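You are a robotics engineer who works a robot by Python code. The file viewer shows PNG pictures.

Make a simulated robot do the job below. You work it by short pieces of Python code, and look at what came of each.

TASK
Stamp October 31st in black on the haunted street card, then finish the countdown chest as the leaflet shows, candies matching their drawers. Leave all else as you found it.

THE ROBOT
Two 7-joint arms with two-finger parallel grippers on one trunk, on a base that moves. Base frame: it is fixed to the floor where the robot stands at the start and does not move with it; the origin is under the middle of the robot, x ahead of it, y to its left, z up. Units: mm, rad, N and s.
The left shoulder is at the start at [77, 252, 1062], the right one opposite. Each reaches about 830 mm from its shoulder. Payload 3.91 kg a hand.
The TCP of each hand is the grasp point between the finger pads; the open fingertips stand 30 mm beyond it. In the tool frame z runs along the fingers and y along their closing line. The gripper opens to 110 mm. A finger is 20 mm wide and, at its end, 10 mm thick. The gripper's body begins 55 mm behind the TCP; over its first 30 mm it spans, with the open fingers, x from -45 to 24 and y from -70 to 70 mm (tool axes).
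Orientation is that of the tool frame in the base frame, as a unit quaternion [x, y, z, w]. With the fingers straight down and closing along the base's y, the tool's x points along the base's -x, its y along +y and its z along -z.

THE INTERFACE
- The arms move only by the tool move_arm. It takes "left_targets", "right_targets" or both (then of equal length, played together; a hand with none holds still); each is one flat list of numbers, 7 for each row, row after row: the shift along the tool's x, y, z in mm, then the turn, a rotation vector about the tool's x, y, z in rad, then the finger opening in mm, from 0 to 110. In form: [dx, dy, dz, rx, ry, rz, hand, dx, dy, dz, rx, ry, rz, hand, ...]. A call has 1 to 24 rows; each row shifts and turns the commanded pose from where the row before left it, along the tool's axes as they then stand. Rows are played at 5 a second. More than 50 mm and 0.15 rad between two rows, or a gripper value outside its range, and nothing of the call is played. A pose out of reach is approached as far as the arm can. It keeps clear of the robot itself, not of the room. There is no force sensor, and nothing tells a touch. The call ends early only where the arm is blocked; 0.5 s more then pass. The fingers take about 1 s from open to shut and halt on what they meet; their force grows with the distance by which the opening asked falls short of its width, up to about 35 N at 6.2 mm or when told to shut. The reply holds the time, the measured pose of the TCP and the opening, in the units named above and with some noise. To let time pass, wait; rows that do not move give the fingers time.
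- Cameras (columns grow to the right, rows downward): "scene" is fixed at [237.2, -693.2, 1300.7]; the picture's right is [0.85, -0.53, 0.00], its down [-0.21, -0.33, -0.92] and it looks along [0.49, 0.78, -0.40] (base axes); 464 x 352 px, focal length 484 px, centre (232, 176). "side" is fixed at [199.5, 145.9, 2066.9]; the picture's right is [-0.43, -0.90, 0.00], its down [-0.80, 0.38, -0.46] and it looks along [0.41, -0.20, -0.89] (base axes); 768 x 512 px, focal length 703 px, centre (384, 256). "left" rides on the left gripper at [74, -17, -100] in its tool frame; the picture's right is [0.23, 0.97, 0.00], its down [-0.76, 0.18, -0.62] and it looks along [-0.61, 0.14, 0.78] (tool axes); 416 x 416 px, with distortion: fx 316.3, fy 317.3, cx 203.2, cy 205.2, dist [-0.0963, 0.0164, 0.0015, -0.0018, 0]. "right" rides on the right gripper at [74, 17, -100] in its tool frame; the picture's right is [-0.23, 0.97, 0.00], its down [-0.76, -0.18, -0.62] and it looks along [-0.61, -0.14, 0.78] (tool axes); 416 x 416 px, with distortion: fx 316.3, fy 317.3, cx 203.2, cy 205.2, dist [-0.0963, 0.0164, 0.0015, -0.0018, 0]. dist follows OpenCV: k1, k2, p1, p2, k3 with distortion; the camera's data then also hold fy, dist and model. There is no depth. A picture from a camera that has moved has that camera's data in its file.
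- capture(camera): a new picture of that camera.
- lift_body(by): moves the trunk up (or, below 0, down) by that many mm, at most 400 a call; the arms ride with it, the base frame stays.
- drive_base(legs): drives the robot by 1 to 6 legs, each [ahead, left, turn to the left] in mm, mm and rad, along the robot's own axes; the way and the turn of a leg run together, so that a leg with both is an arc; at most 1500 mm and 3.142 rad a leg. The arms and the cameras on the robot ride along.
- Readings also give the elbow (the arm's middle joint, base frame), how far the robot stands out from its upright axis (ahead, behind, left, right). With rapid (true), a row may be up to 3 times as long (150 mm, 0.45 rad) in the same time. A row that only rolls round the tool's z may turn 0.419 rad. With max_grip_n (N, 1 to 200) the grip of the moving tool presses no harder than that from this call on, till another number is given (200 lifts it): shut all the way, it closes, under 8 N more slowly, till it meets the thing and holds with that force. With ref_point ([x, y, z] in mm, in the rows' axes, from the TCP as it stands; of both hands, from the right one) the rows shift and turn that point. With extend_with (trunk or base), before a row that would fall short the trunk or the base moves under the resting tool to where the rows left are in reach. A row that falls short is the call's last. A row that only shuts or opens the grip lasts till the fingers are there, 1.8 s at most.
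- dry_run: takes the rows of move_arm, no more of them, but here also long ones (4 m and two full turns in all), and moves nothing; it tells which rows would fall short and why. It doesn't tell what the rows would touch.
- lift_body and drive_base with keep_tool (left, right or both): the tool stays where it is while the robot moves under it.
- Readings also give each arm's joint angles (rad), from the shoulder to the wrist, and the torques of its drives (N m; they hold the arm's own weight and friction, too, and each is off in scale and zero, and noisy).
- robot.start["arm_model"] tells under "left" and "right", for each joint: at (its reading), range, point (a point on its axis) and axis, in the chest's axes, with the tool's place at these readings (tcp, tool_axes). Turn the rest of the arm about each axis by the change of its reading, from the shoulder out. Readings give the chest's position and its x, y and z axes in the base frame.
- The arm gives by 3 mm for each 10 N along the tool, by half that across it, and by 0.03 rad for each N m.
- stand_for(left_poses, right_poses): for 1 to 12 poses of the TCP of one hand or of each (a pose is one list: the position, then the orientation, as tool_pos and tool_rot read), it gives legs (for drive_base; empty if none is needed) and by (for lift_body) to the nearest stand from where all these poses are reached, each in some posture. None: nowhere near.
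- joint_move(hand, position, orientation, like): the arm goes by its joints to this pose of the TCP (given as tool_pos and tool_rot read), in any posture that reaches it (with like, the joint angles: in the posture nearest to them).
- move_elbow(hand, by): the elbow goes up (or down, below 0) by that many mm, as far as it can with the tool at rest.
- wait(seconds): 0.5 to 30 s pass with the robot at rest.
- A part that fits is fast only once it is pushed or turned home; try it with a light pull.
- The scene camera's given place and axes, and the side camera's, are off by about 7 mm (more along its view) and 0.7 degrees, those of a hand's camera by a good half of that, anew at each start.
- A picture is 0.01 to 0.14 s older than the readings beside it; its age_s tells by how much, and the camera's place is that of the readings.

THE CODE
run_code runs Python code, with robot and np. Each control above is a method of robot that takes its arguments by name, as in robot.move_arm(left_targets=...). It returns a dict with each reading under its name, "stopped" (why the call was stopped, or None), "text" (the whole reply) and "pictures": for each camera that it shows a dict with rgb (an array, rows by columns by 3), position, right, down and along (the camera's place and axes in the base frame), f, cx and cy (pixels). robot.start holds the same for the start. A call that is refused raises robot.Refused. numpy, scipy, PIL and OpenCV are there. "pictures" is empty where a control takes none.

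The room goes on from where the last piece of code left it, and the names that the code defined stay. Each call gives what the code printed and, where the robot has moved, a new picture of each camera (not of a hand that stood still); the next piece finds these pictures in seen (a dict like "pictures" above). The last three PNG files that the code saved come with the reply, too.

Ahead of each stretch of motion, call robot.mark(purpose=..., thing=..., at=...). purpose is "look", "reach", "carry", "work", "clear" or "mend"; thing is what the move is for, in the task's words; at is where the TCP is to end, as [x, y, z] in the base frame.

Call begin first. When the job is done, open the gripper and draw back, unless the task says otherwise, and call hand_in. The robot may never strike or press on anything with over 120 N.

Request:
begin()

```text
The code runs in /workdir/runs/start0.
clock: 0.0
left_tool_pos: [431.8, 13.2, 1054.5]
left_tool_rot: [-0.001, 1.0, 0.0, -0.001]
left_opening: 109.8
left_joint angles: [2.234, 0.194, -1.127, 1.714, 1.751, -2.011, 1.583]
left_joint torques: [18.42, 1.33, 4.49, -0.59, -0.11, 0.23, 0.13]
left_elbow: [407.0, 288.1, 1106.8]
right_tool_pos: [402.2, -293.8, 1038.8]
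right_tool_rot: [0.0, 1.0, -0.001, 0.0]
right_opening: 110.0
right_joint angles: [0.194, 2.229, 0.663, 2.11, 2.194, -1.422, 0.831]
right_joint torques: [7.49, 10.5, 6.53, -5.72, -0.08, -0.03, 0.1]
right_elbow: [178.6, -504.5, 1257.1]
trunk travel left (down, up): [-325.0, 189.0]
robot x, y, heading: [0.2, 1.0, -0.004]
stands out: [490.0, 311.0, 355.0, 584.0]
chest position: [59.9, 0.6, 1072.2]
chest axes: [[0.8457, 0.0, -0.5337], [0.0, 1.0, 0.0], [0.5337, 0.0, 0.8457]]
at 0 s; pictures: scene, right, left, side
```

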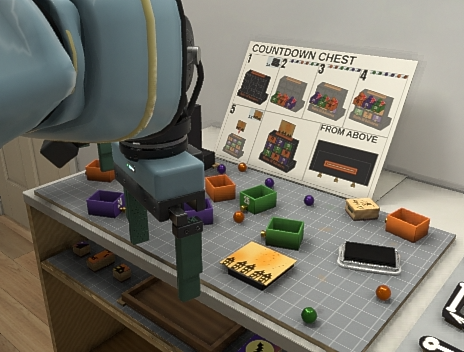

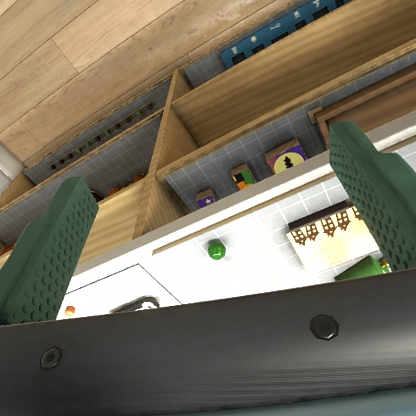

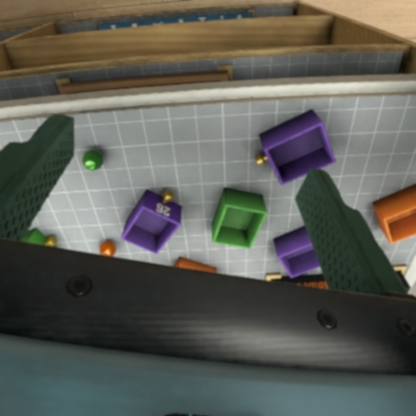

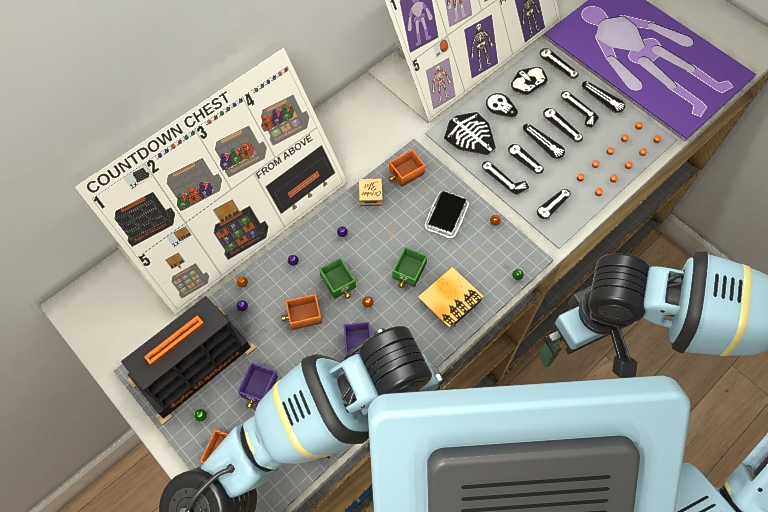

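```python
from PIL import Image
import cv2, json
S=robot.start
print(S.keys())
for k,v in S['pictures'].items():
    print(k,{a:(b if a!='rgb' else b.shape) for a,b in v.items()})
print(S['arm_model'])
def crop(img,box,s,name):
    im=Image.fromarray(img).crop(box)
    im=im.resize((int(im.width*s),int(im.height*s)),Image.LANCZOS); im.save(name)
crop(S['pictures']['scene']['rgb'],(200,30,430,210),5,'a.png')
crop(S['pictures']['side']['rgb'],(70,40,360,320),4,'b.png')
crop(S['pictures']['side']['rgb'],(100,130,560,512),2.6,'c.png')
```

```text
dict_keys(['stopped', 'text', 'clock', 'left_tool_pos', 'left_tool_rot', 'left_opening', 'left_joint angles', 'left_joint torques', 'left_elbow', 'right_tool_pos', 'right_tool_rot', 'right_opening', 'right_joint angles', 'right_joint torques', 'right_elbow', 'trunk travel left (down, up)', 'robot x, y, heading', 'stands out', 'chest position', 'chest axes', 'pictures', 'arm_model'])
scene {'position': array([ 237.2, -693.2, 1300.7]), 'right': array([ 0.8452, -0.5344,  0.    ]), 'down': array([-0.2116, -0.3347, -0.9183]), 'along': array([ 0.4908,  0.7761, -0.396 ]), 'f': 483.6, 'cx': 232.0, 'cy': 176.0, 'age_s': 0.095, 'rgb': (352, 464, 3)}
right {'position': array([ 328.8, -277. , 1139.1]), 'right': array([0.2284, 0.9735, 0.0012]), 'down': array([ 0.7603, -0.1791,  0.6243]), 'along': array([ 0.608 , -0.1416, -0.7812]), 'f': 316.3, 'cx': 203.2, 'cy': 205.2, 'fy': 317.3, 'dist': array([-0.0963,  0.0164,  0.0015, -0.0018,  0.    ]), 'model': 'radial', 'age_s': 0.108, 'rgb': (416, 416, 3)}
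left {'position': array([ 358.1,   -4.6, 1154.9]), 'right': array([-2.283e-01,  9.736e-01,  6.000e-04]), 'down': array([0.7626, 0.1784, 0.6218]), 'along': array([ 0.6054,  0.1423, -0.7832]), 'f': 316.3, 'cx': 203.2, 'cy': 205.2, 'fy': 317.3, 'dist': array([-0.0963,  0.0164,  0.0015, -0.0018,  0.    ]), 'model': 'radial', 'age_s': 0.102, 'rgb': (416, 416, 3)}
side {'position': array([ 199.5,  145.9, 2066.9]), 'right': array([-0.427 , -0.9042,  0.    ]), 'down': array([-0.8035,  0.3794, -0.4588]), 'along': array([ 0.4149, -0.1959, -0.8885]), 'f': 703.4, 'cx': 384.0, 'cy': 256.0, 'age_s': 0.111, 'rgb': (512, 768, 3)}
{'left': {'at': [2.23437, 0.19426, -1.12766, 1.71426, 1.75091, -2.0101, 1.58301], 'range': [[-1.15192, 2.96706], [-0.40143, 2.56563], [-2.56563, 2.56563], [0.03491, 2.51327], [-2.86234, 2.86234], [-2.00713, 2.00713], [-3.00197, 3.00197]], 'point': [[20.0, 182.0, 0.0], [20.0, 252.0, 0.0], [97.2, 271.3, 60.3], [273.5, 289.6, 214.5], [272.7, 202.6, 269.1], [223.4, 13.6, 343.1], [252.7, 13.6, 296.6]], 'axis': [[0.0, -1.0, 0.0], [-0.6159, 0.0, 0.7878], [-0.773, -0.193, -0.6043], [0.6216, -0.4208, -0.6607], [0.236, 0.9049, -0.3543], [-0.8462, 0.0121, -0.5327], [-0.5327, 0.0003, 0.8463]], 'slides': [False, False, False, False, False, False, False], 'tcp': [324.6, 13.5, 182.4], 'tool_axes': [[-0.8463, -0.0001, -0.5327], [0.0001, 1.0, -0.0003], [0.5327, -0.0003, -0.8463]]}, 'right': {'at': [0.19373, 2.22931, 0.66357, 2.1108, 2.19336, -1.42262, 0.83025], 'range': [[-1.15192, 2.96706], [-0.40143, 2.56563], [-2.56563, 2.56563], [0.03491, 2.51327], [-2.86234, 2.86234], [-2.00713, 2.00713], [-3.00197, 3.00197]], 'point': [[20.0, -182.0, 0.0], [20.0, -252.0, 0.0], [8.2, -331.0, 60.0], [1.2, -503.9, 218.7], [71.8, -446.7, 266.6], [206.2, -294.2, 315.0], [235.6, -294.2, 268.5]],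 'axis': [[0.0, -1.0, 0.0], [-0.9813, 0.0, -0.1925], [-0.1178, -0.7909, 0.6005], [-0.7244, 0.4821, 0.4928], [0.6432, 0.7299, 0.2314], [0.624, -0.6748, 0.394], [0.5339, 0.0, -0.8456]], 'slides': [False, False, False, False, False, False, False], 'tcp': [307.6, -294.2, 154.3], 'tool_axes': [[-0.8456, 0.0001, -0.5339], [0.0001, 1.0, 0.0], [0.5339, 0.0, -0.8456]]}}
at 0 s; pictures: a.png, b.png, c.png
```

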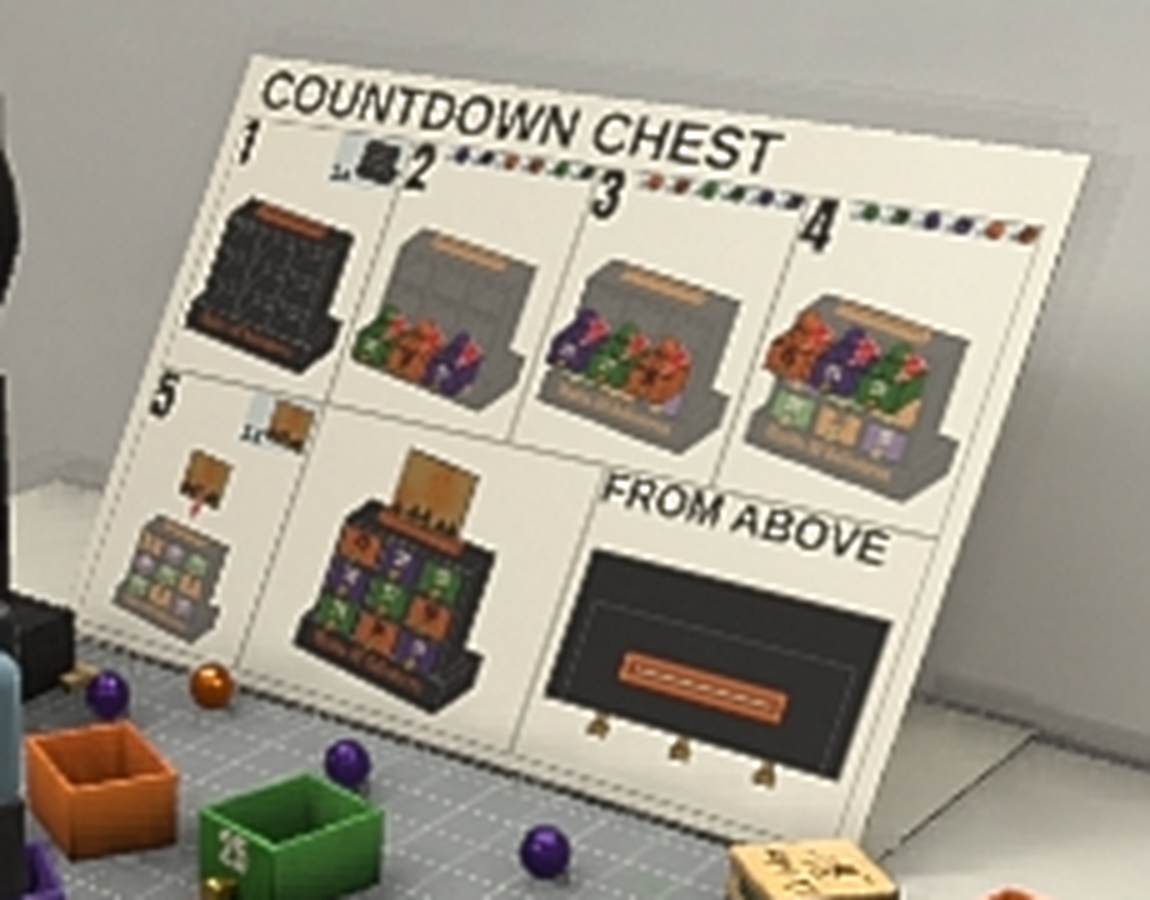

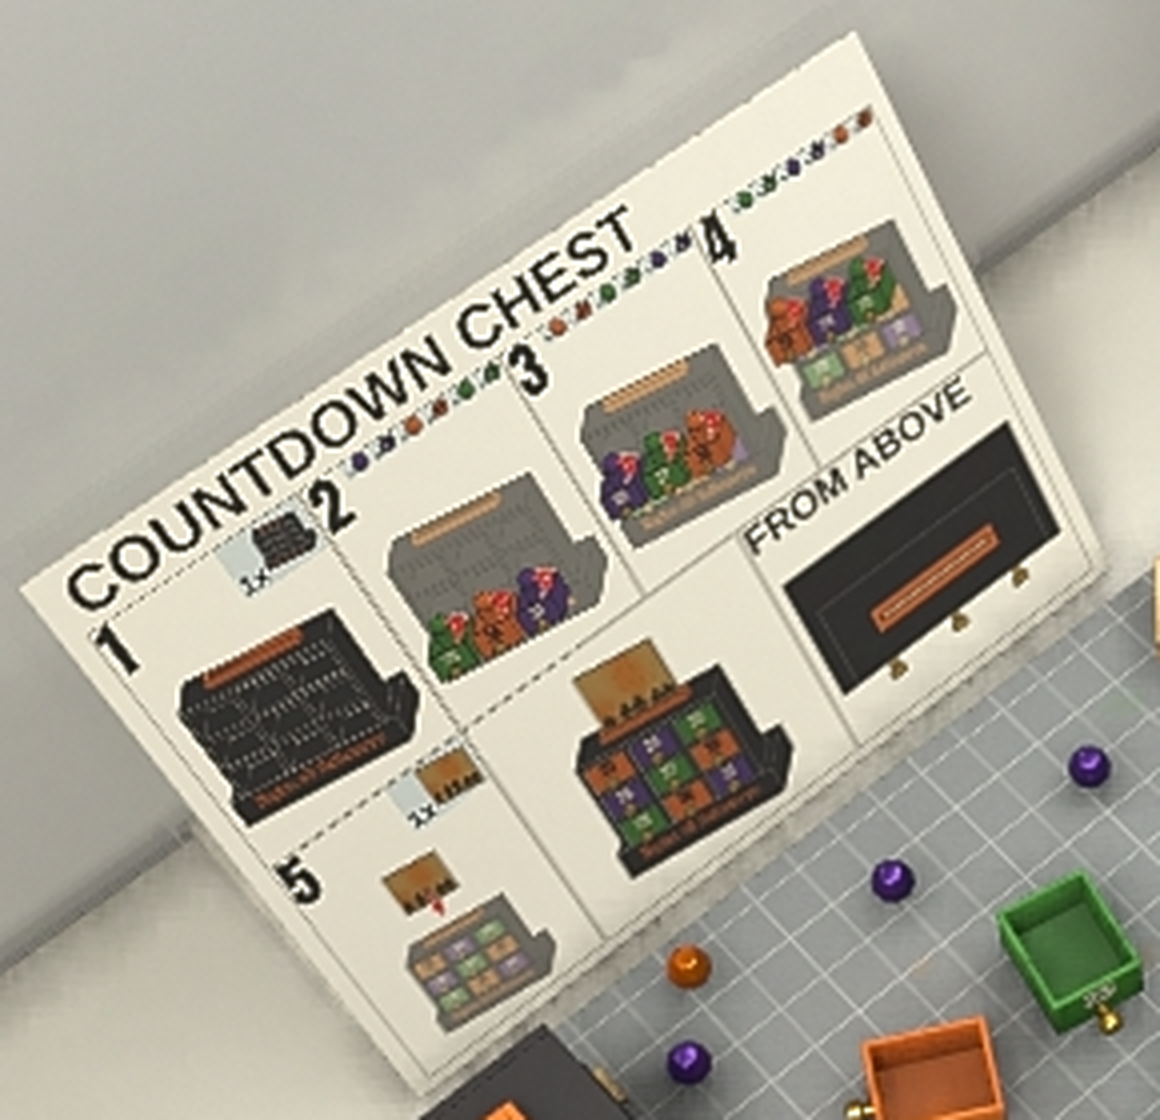

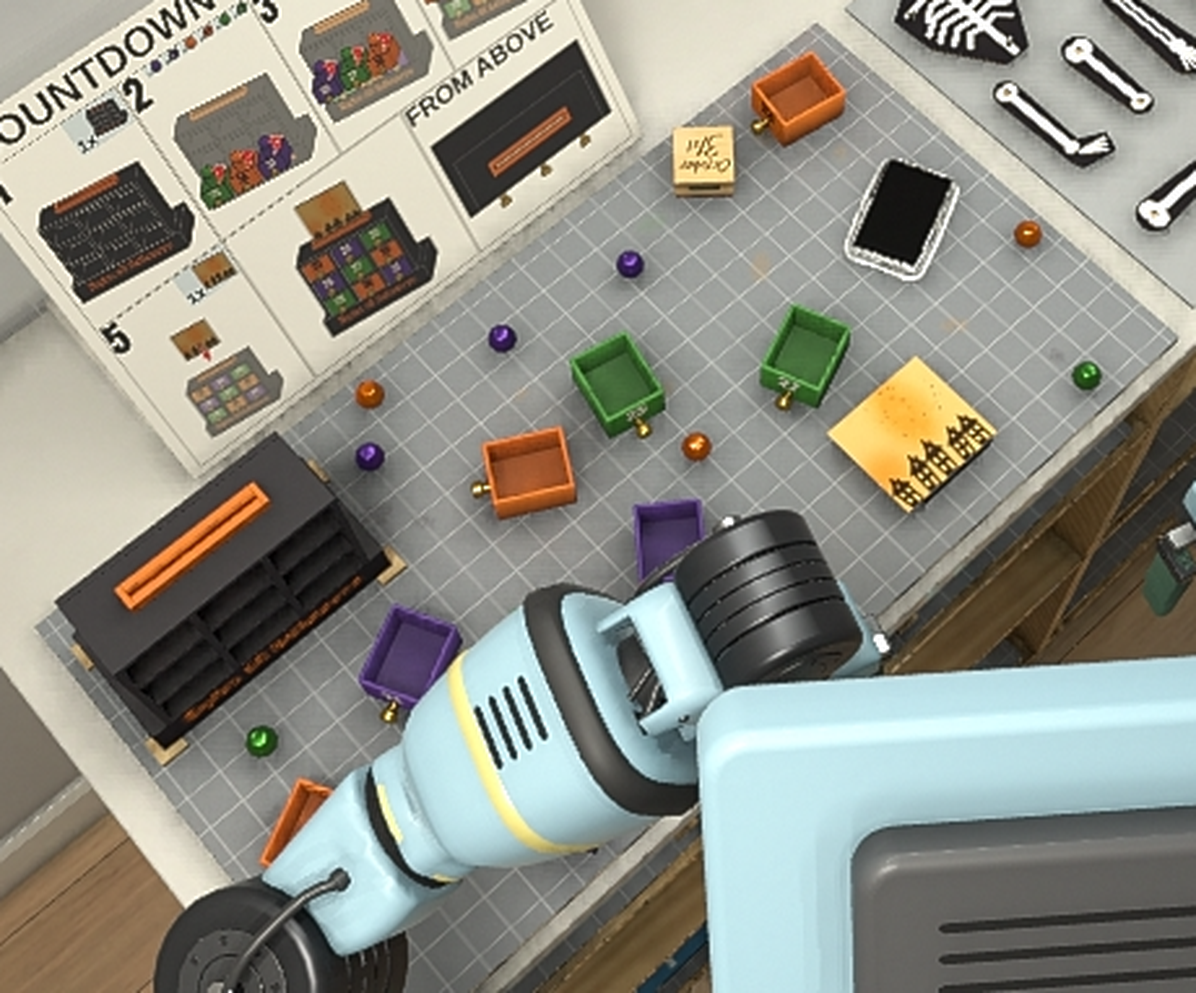

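```python
def cap(c,n=1):
    ps=[]
    for i in range(n):
        r=robot.capture(camera=c); ps.append(r['pictures'][c])
    p=dict(ps[-1]); p['rgb']=np.mean([q['rgb'].astype(float) for q in ps],0).round().astype(np.uint8)
    for k in ['position','right','down','along']:
        p[k]=np.mean([q[k] for q in ps],0)
    p['last']=r
    return p
P0={c:cap(c,8) for c in ['scene','side','left','right']}
print(P0['left']['last']['clock'])
crop(P0['scene']['rgb'],(60,130,464,352),3.5,'a.png')
crop(P0['left']['rgb'],(0,60,416,310),3.5,'b.png')
crop(P0['side']['rgb'],(330,130,560,340),6,'c.png')
```

```text
Traceback (most recent call last):
  File "code2", line 12, in <module>
    print(P0['left']['last']['clock'])
          ~~~~~~~~~~~~~~~~~~^^^^^^^^^
KeyError: 'clock'
at 0 s; pictures: none, as the robot has not moved
```

```python
print(P0['left']['last'].keys(), P0['left']['last']['text'])
crop(P0['scene']['rgb'],(60,130,464,352),3.5,'a.png')
crop(P0['left']['rgb'],(0,60,416,310),3.5,'b.png')
crop(P0['side']['rgb'],(330,130,560,340),6,'c.png')
```

```text
dict_keys(['stopped', 'text', 'taken', 'pictures']) taken
at 0 s; pictures: a.png, b.png, c.png
```

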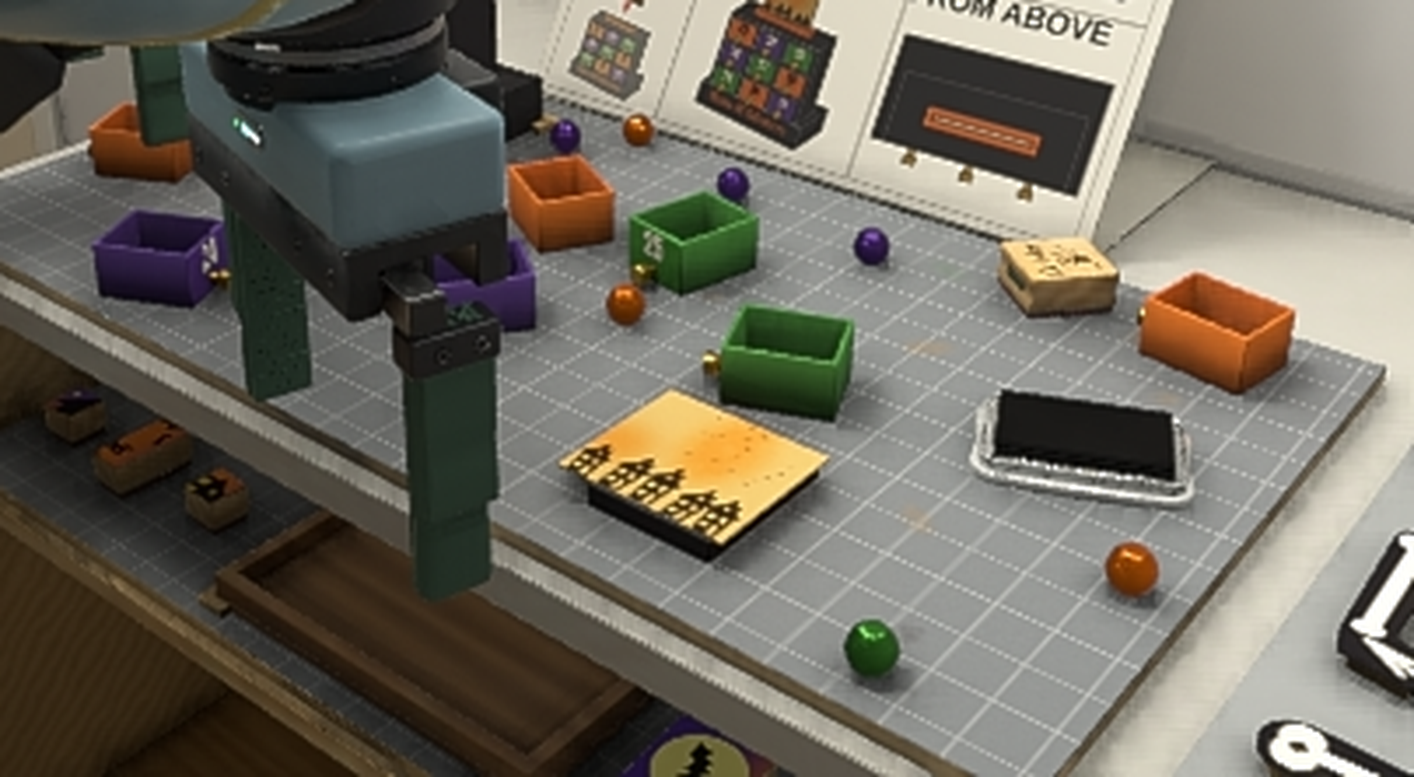

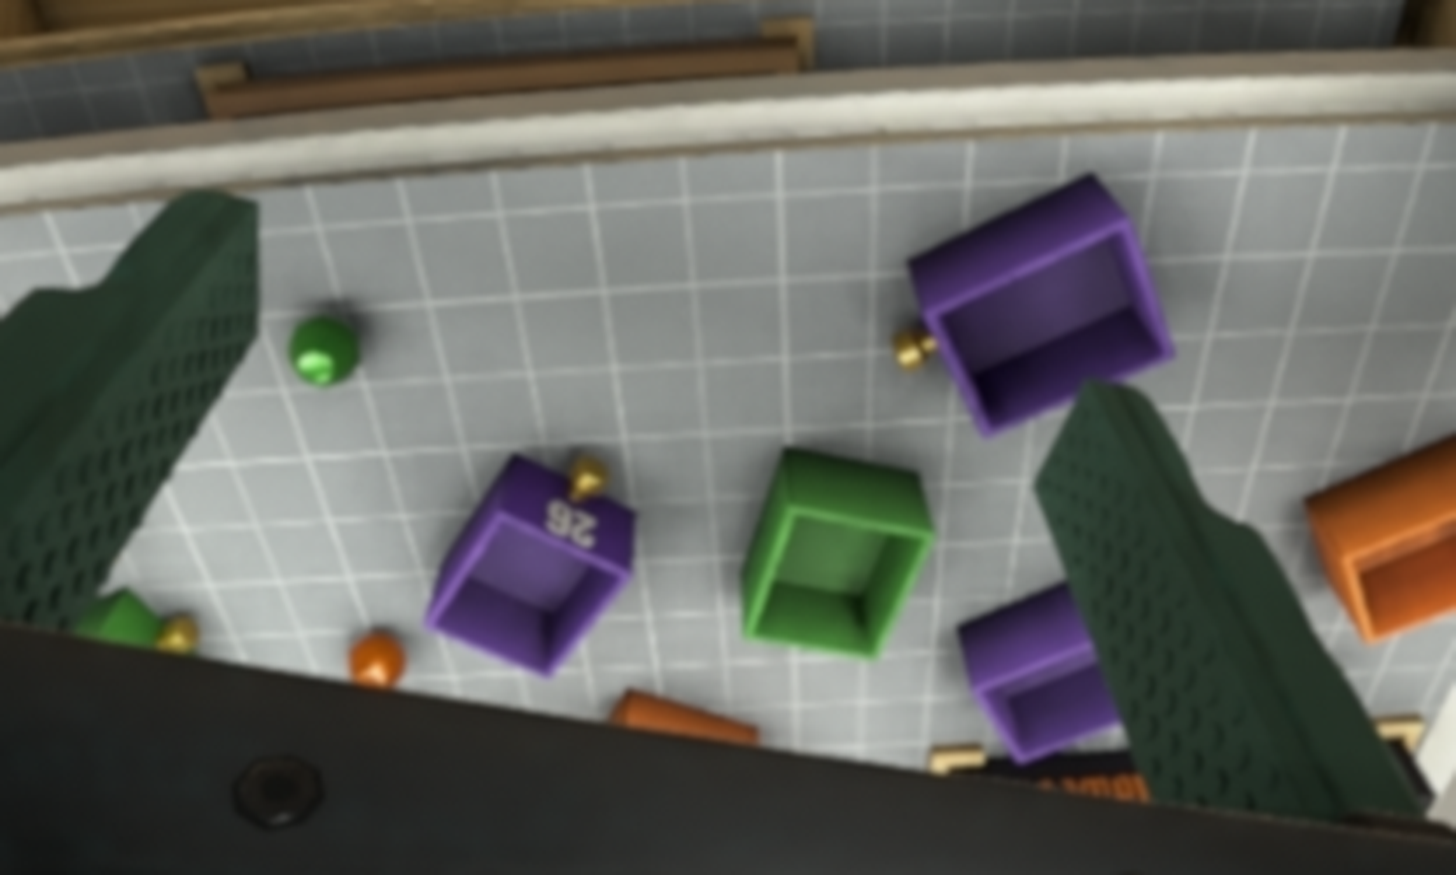

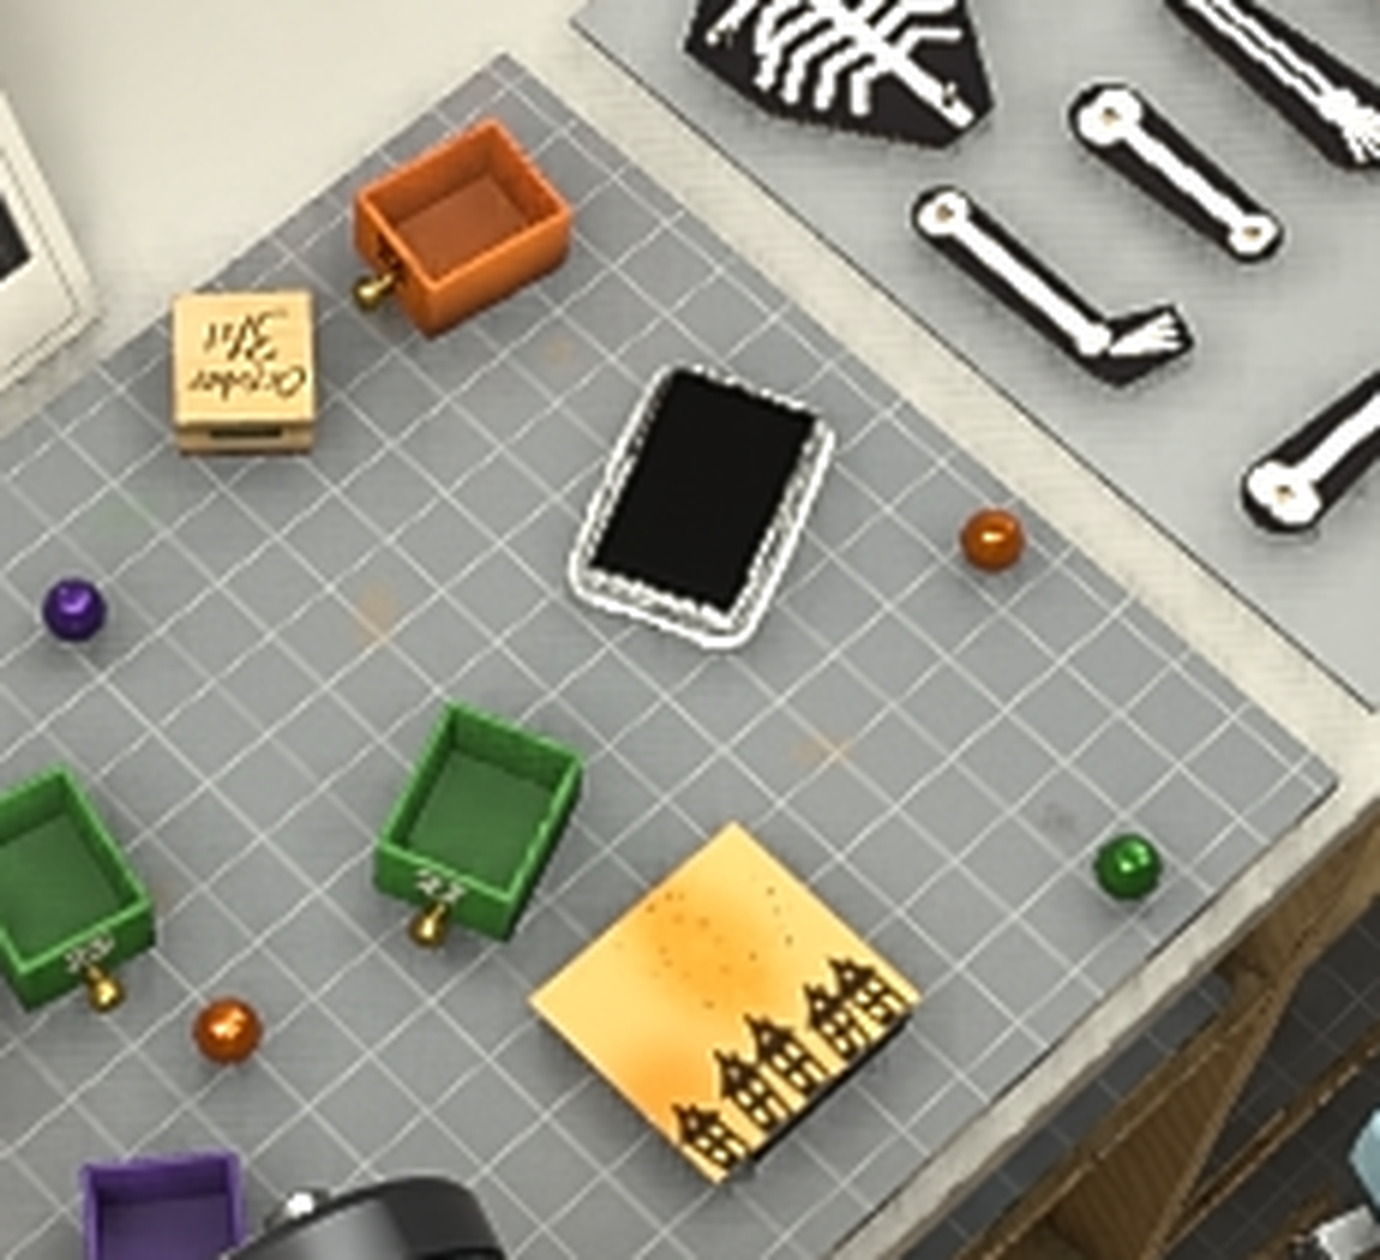

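```python
from scipy.spatial.transform import Rotation as Rot
from scipy.optimize import least_squares
np.set_printoptions(precision=2,suppress=True,linewidth=160)
def Rm(p):
    R=np.array([p['right'],p['down'],p['along']],float)
    u,s,vt=np.linalg.svd(R); return u@vt
def proj(p,X):
    X=np.atleast_2d(np.array(X,float)); c=(X-p['position'])@Rm(p).T
    x=c[:,0]/c[:,2]; y=c[:,1]/c[:,2]
    if 'dist' in p:
        k1,k2,p1,p2,k3=p['dist']; r2=x*x+y*y; k=1+k1*r2+k2*r2*r2
        x,y=x*k+2*p1*x*y+p2*(r2+2*x*x), y*k+p1*(r2+2*y*y)+2*p2*x*y
    return np.c_[x*p['f']+p['cx'],y*p.get('fy',p['f'])+p['cy']]
def ray(p,u,v):
    x0=(u-p['cx'])/p['f']; y0=(v-p['cy'])/p.get('fy',p['f']); x,y=x0,y0
    if 'dist' in p:
        k1,k2,p1,p2,k3=p['dist']
        for i in range(30):
            r2=x*x+y*y; k=1+k1*r2+k2*r2*r2
            x,y=(x0-2*p1*x*y-p2*(r2+2*x*x))/k,(y0-p1*(r2+2*y*y)-2*p2*x*y)/k
    d=Rm(p).T@np.array([x,y,1]); return d/np.linalg.norm(d)
def onz(p,u,v,z):
    d=ray(p,u,v); return p['position']+d*(z-p['position'][2])/d[2]
def tri(obs):
    A=np.zeros((3,3));b=np.zeros(3)
    for p,u,v in obs:
        d=ray(p,u,v);M=np.eye(3)-np.outer(d,d);A+=M;b+=M@p['position']
    X=np.linalg.solve(A,b)
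    return X,[ (proj(p,X)[0]-[u,v]).round(1).tolist() for p,u,v in obs]
sc=lambda u,v:(P0['scene'],60+u/3.5,130+v/3.5)
lf=lambda u,v:(P0['left'],u/3.5,60+v/3.5)
sd=lambda u,v:(P0['side'],330+u/6,130+v/6)
sd2=lambda u,v:(P0['side'],100+u/2.6,130+v/2.6)
T={'g_r':[sc(872,648),sd(1128,866),(P0['right'],216.5,250)],'o_r':[sc(1132,569),sd(993,540)],'o_mid':[sc(625,303),sd(227,1030),lf(376,660)],'p_r':[sc(871,245),sd(74,609)],
'p_m':[sc(733,183),sd2(502,338)],'o_l':[sc(638,130),sd2(370,394)],'p_l':[sc(565,135),sd2(370,456)],
'matFR':[sc(1386,367),sd(505,54)],'card_tl':[sc(673,390),sd(528,999)],'card_tr':[sc(829,460),sd(734,821)],'card_br':[sc(722,545),sd(924,997)],'card_bl':[sc(558,466),sd(718,1184)],
'pad1':[sc(1000,391),sd(590,568)],'pad2':[sc(1172,403),sd(672,370)],'pad3':[sc(1175,465),sd(817,415)],
'st1':[sc(1003,240),sd(174,292)],'st2':[sc(1085,235),sd(312,292)],'st3':[sc(1118,277),sd(316,420)],'st4':[sc(1030,286),sd(174,422)]}
for k,v in T.items(): print(k,*tri(v))
```

```text
g_r [ 600.18 -321.32  884.59] [[5.6, -0.7], [1.2, 4.9], [2.5, 2.6]]
o_r [ 721.3  -338.43  886.23] [[5.4, -2.7], [-0.3, 4.3]]
o_mid [666.52 -49.23 886.94] [[3.8, 0.1], [3.6, 4.9], [4.1, 5.5]]
p_r [823.25 -60.27 888.32] [[3.8, -2.0], [-0.1, 4.3]]
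p_m [806.7   47.39 889.05] [[3.2, -1.7], [0.1, 4.1]]
o_l [805.22 148.58 888.75] [[3.1, -1.6], [0.2, 4.2]]
p_l [759.79 164.76 889.48] [[3.1, -1.5], [0.3, 4.2]]
matFR [ 967.94 -284.49  876.03] [[4.7, -2.4], [-0.8, 4.2]]
card_tl [ 639.83 -131.36  889.4 ] [[4.0, -2.0], [0.4, 4.0]]
card_tr [ 666.02 -215.65  888.81] [[4.8, -2.5], [0.2, 4.5]]
card_br [ 588.94 -240.79  888.8 ] [[4.8, -2.4], [0.5, 4.2]]
card_bl [ 561.91 -156.24  888.65] [[4.4, -2.1], [0.7, 4.1]]
pad1 [ 766.78 -215.83  890.8 ] [[3.7, -1.9], [-0.2, 3.5]]
pad2 [ 819.23 -271.68  896.12] [[4.0, -2.0], [-0.4, 3.5]]
pad3 [ 782.91 -305.89  895.33] [[5.0, -2.5], [-0.4, 4.2]]
st1 [ 883.44 -122.02  912.84] [[12.9, -7.6], [-0.7, 14.5]]
st2 [ 874.55 -167.4   926.66] [[5.4, -3.0], [-0.6, 5.6]]
st3 [ 872.22 -170.46  892.5 ] [[-5.8, 2.9], [0.7, -5.8]]
st4 [ 884.26 -121.95  872.19] [[3.3, -1.7], [-0.2, 3.5]]
at 0 s; pictures: none, as the robot has not moved
```

```python
from PIL import ImageDraw
def topview(p,z,xr,yr,s,name=None,grid=50):
    xs=np.arange(xr[1],xr[0],-1/s)-0.5/s; ys=np.arange(yr[1],yr[0],-1/s)-0.5/s
    Y,X=np.meshgrid(ys,xs); W=np.c_[X.ravel(),Y.ravel(),np.full(X.size,z)]
    uv=proj(p,W)-0.5
    im=cv2.remap(p['rgb'],uv[:,0].reshape(X.shape).astype(np.float32),uv[:,1].reshape(X.shape).astype(np.float32),cv2.INTER_CUBIC)
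    if name:
        I=Image.fromarray(im); d=ImageDraw.Draw(I)
        if grid:
            for x in range(int(np.ceil(xr[0]/grid))*grid,int(xr[1]),grid):
                v=(xr[1]-x)*s; d.line([(0,v),(12,v)],fill='red'); d.text((14,v-5),str(x),fill='red')
            for y in range(int(np.ceil(yr[0]/grid))*grid,int(yr[1]),grid):
                u=(yr[1]-y)*s; d.line([(u,0),(u,12)],fill='red'); d.text((u-10,14),str(y),fill='red')
        I.save(name)
    return im
topview(P0['side'],876,(450,1020),(-420,480),1.6,'a.png')
topview(P0['left'],876,(450,1020),(-420,480),1.6,'b.png')
topview(P0['scene'],876,(450,1020),(-420,480),1.6,'c.png');
```

```text
at 0 s; pictures: a.png, b.png, c.png
```

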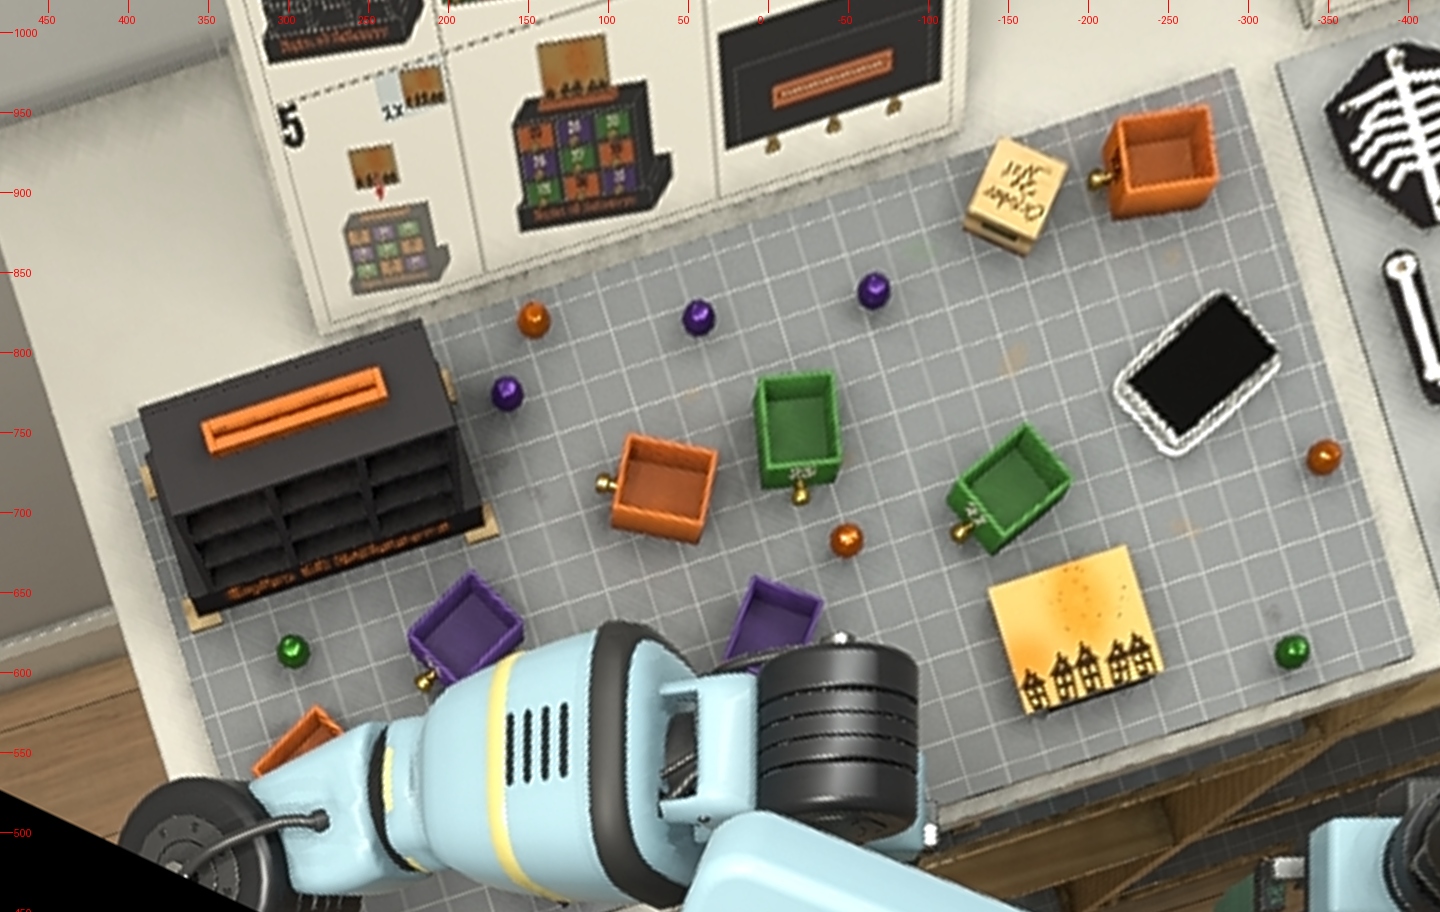

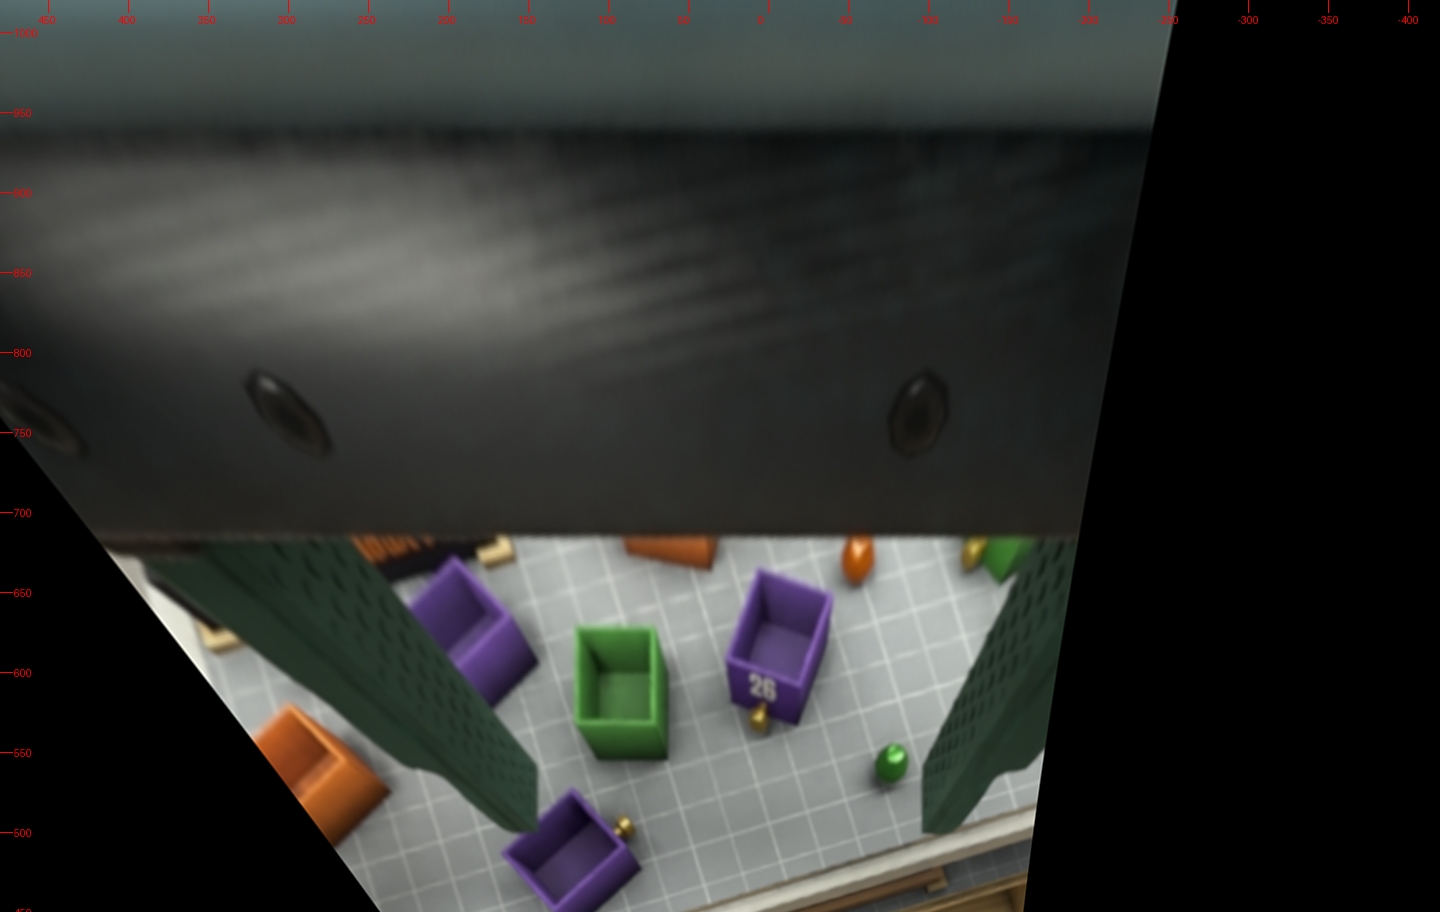

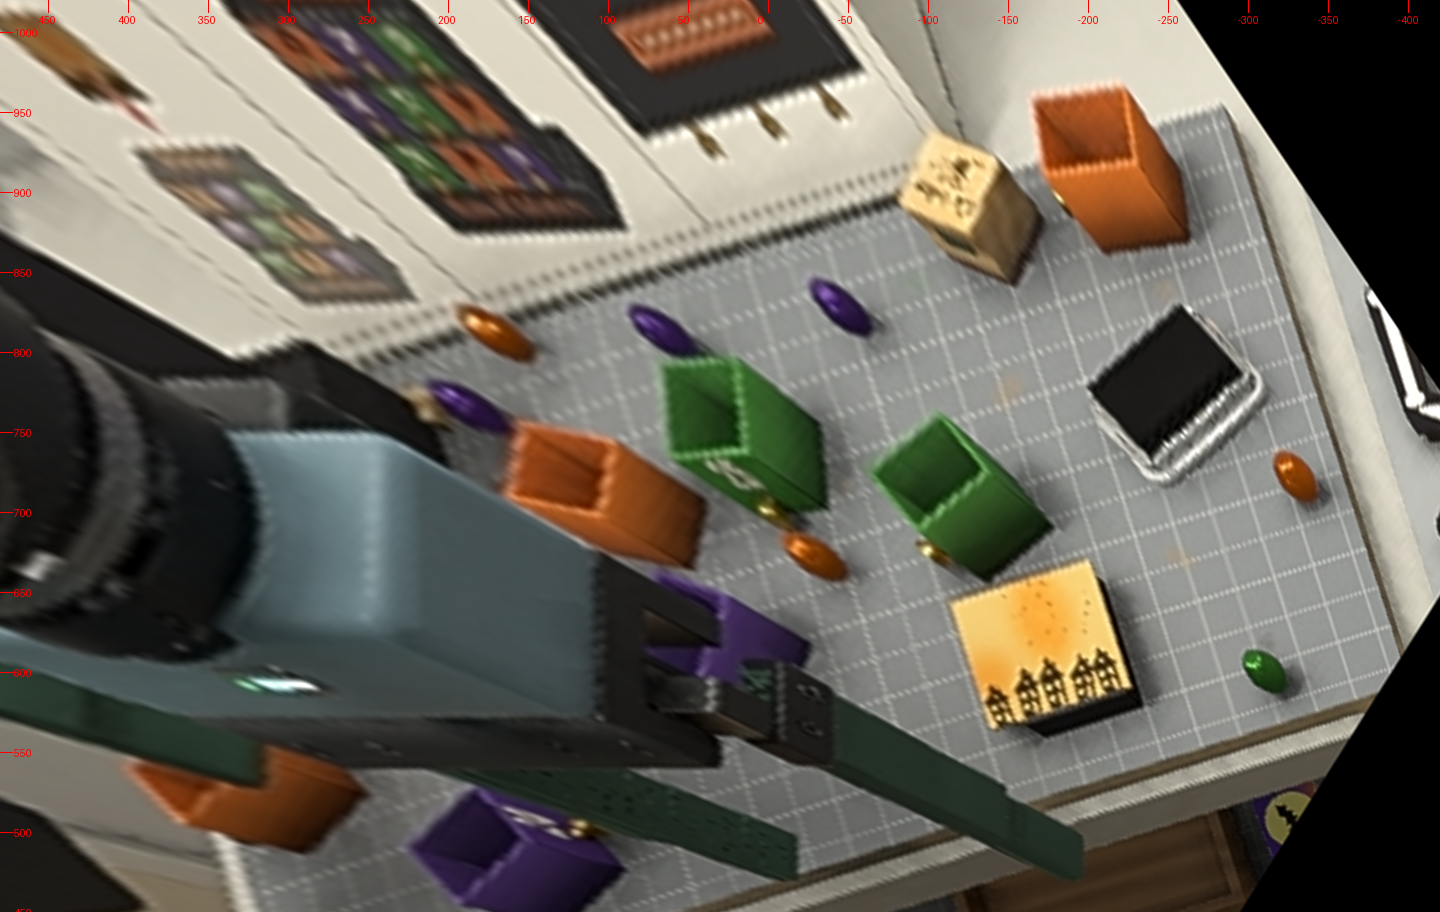

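```python
from scipy.ndimage import map_coordinates, gaussian_filter
def Rz(a): c,s=np.cos(a),np.sin(a); return np.array([[c,-s,0],[s,c,0],[0,0,1.]])
def matview(p,O,yaw,ar,br,s,name=None,h=0,ticks=25):
    a=np.arange(ar[1],ar[0],-1/s)-0.5/s; b=np.arange(br[1],br[0],-1/s)-0.5/s
    B,A=np.meshgrid(b,a); W=np.c_[A.ravel(),B.ravel(),np.full(A.size,h)]@Rz(yaw).T+O
    uv=proj(p,W)-0.5
    im=cv2.remap(p['rgb'],uv[:,0].reshape(A.shape).astype(np.float32),uv[:,1].reshape(A.shape).astype(np.float32),cv2.INTER_CUBIC)
    I=Image.fromarray(im); d=ImageDraw.Draw(I)
    if ticks:
        for x in np.arange(np.ceil(ar[0]/ticks)*ticks,ar[1],ticks):
            v=(ar[1]-x)*s; d.line([(0,v),(12,v)],fill='red'); d.text((14,v-5),'%g'%x,fill='red')
        for y in np.arange(np.ceil(br[0]/ticks)*ticks,br[1],ticks):
            u=(br[1]-y)*s; d.line([(u,0),(u,12)],fill='red'); d.text((u-10,14),'%g'%y,fill='red')
    if name: I.save(name)
    return I
O=np.array([609.4,-403,876]); yaw=np.radians(17.3)
matview(P0['side'],O,yaw,(-30,410),(-30,770),1.8,'a.png')
matview(P0['left'],O,yaw,(-30,410),(-30,770),1.8,'b.png')
matview(P0['scene'],O,yaw,(-30,410),(-30,770),1.8,'c.png');
```

```text
at 0 s; pictures: a.png, b.png, c.png
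```

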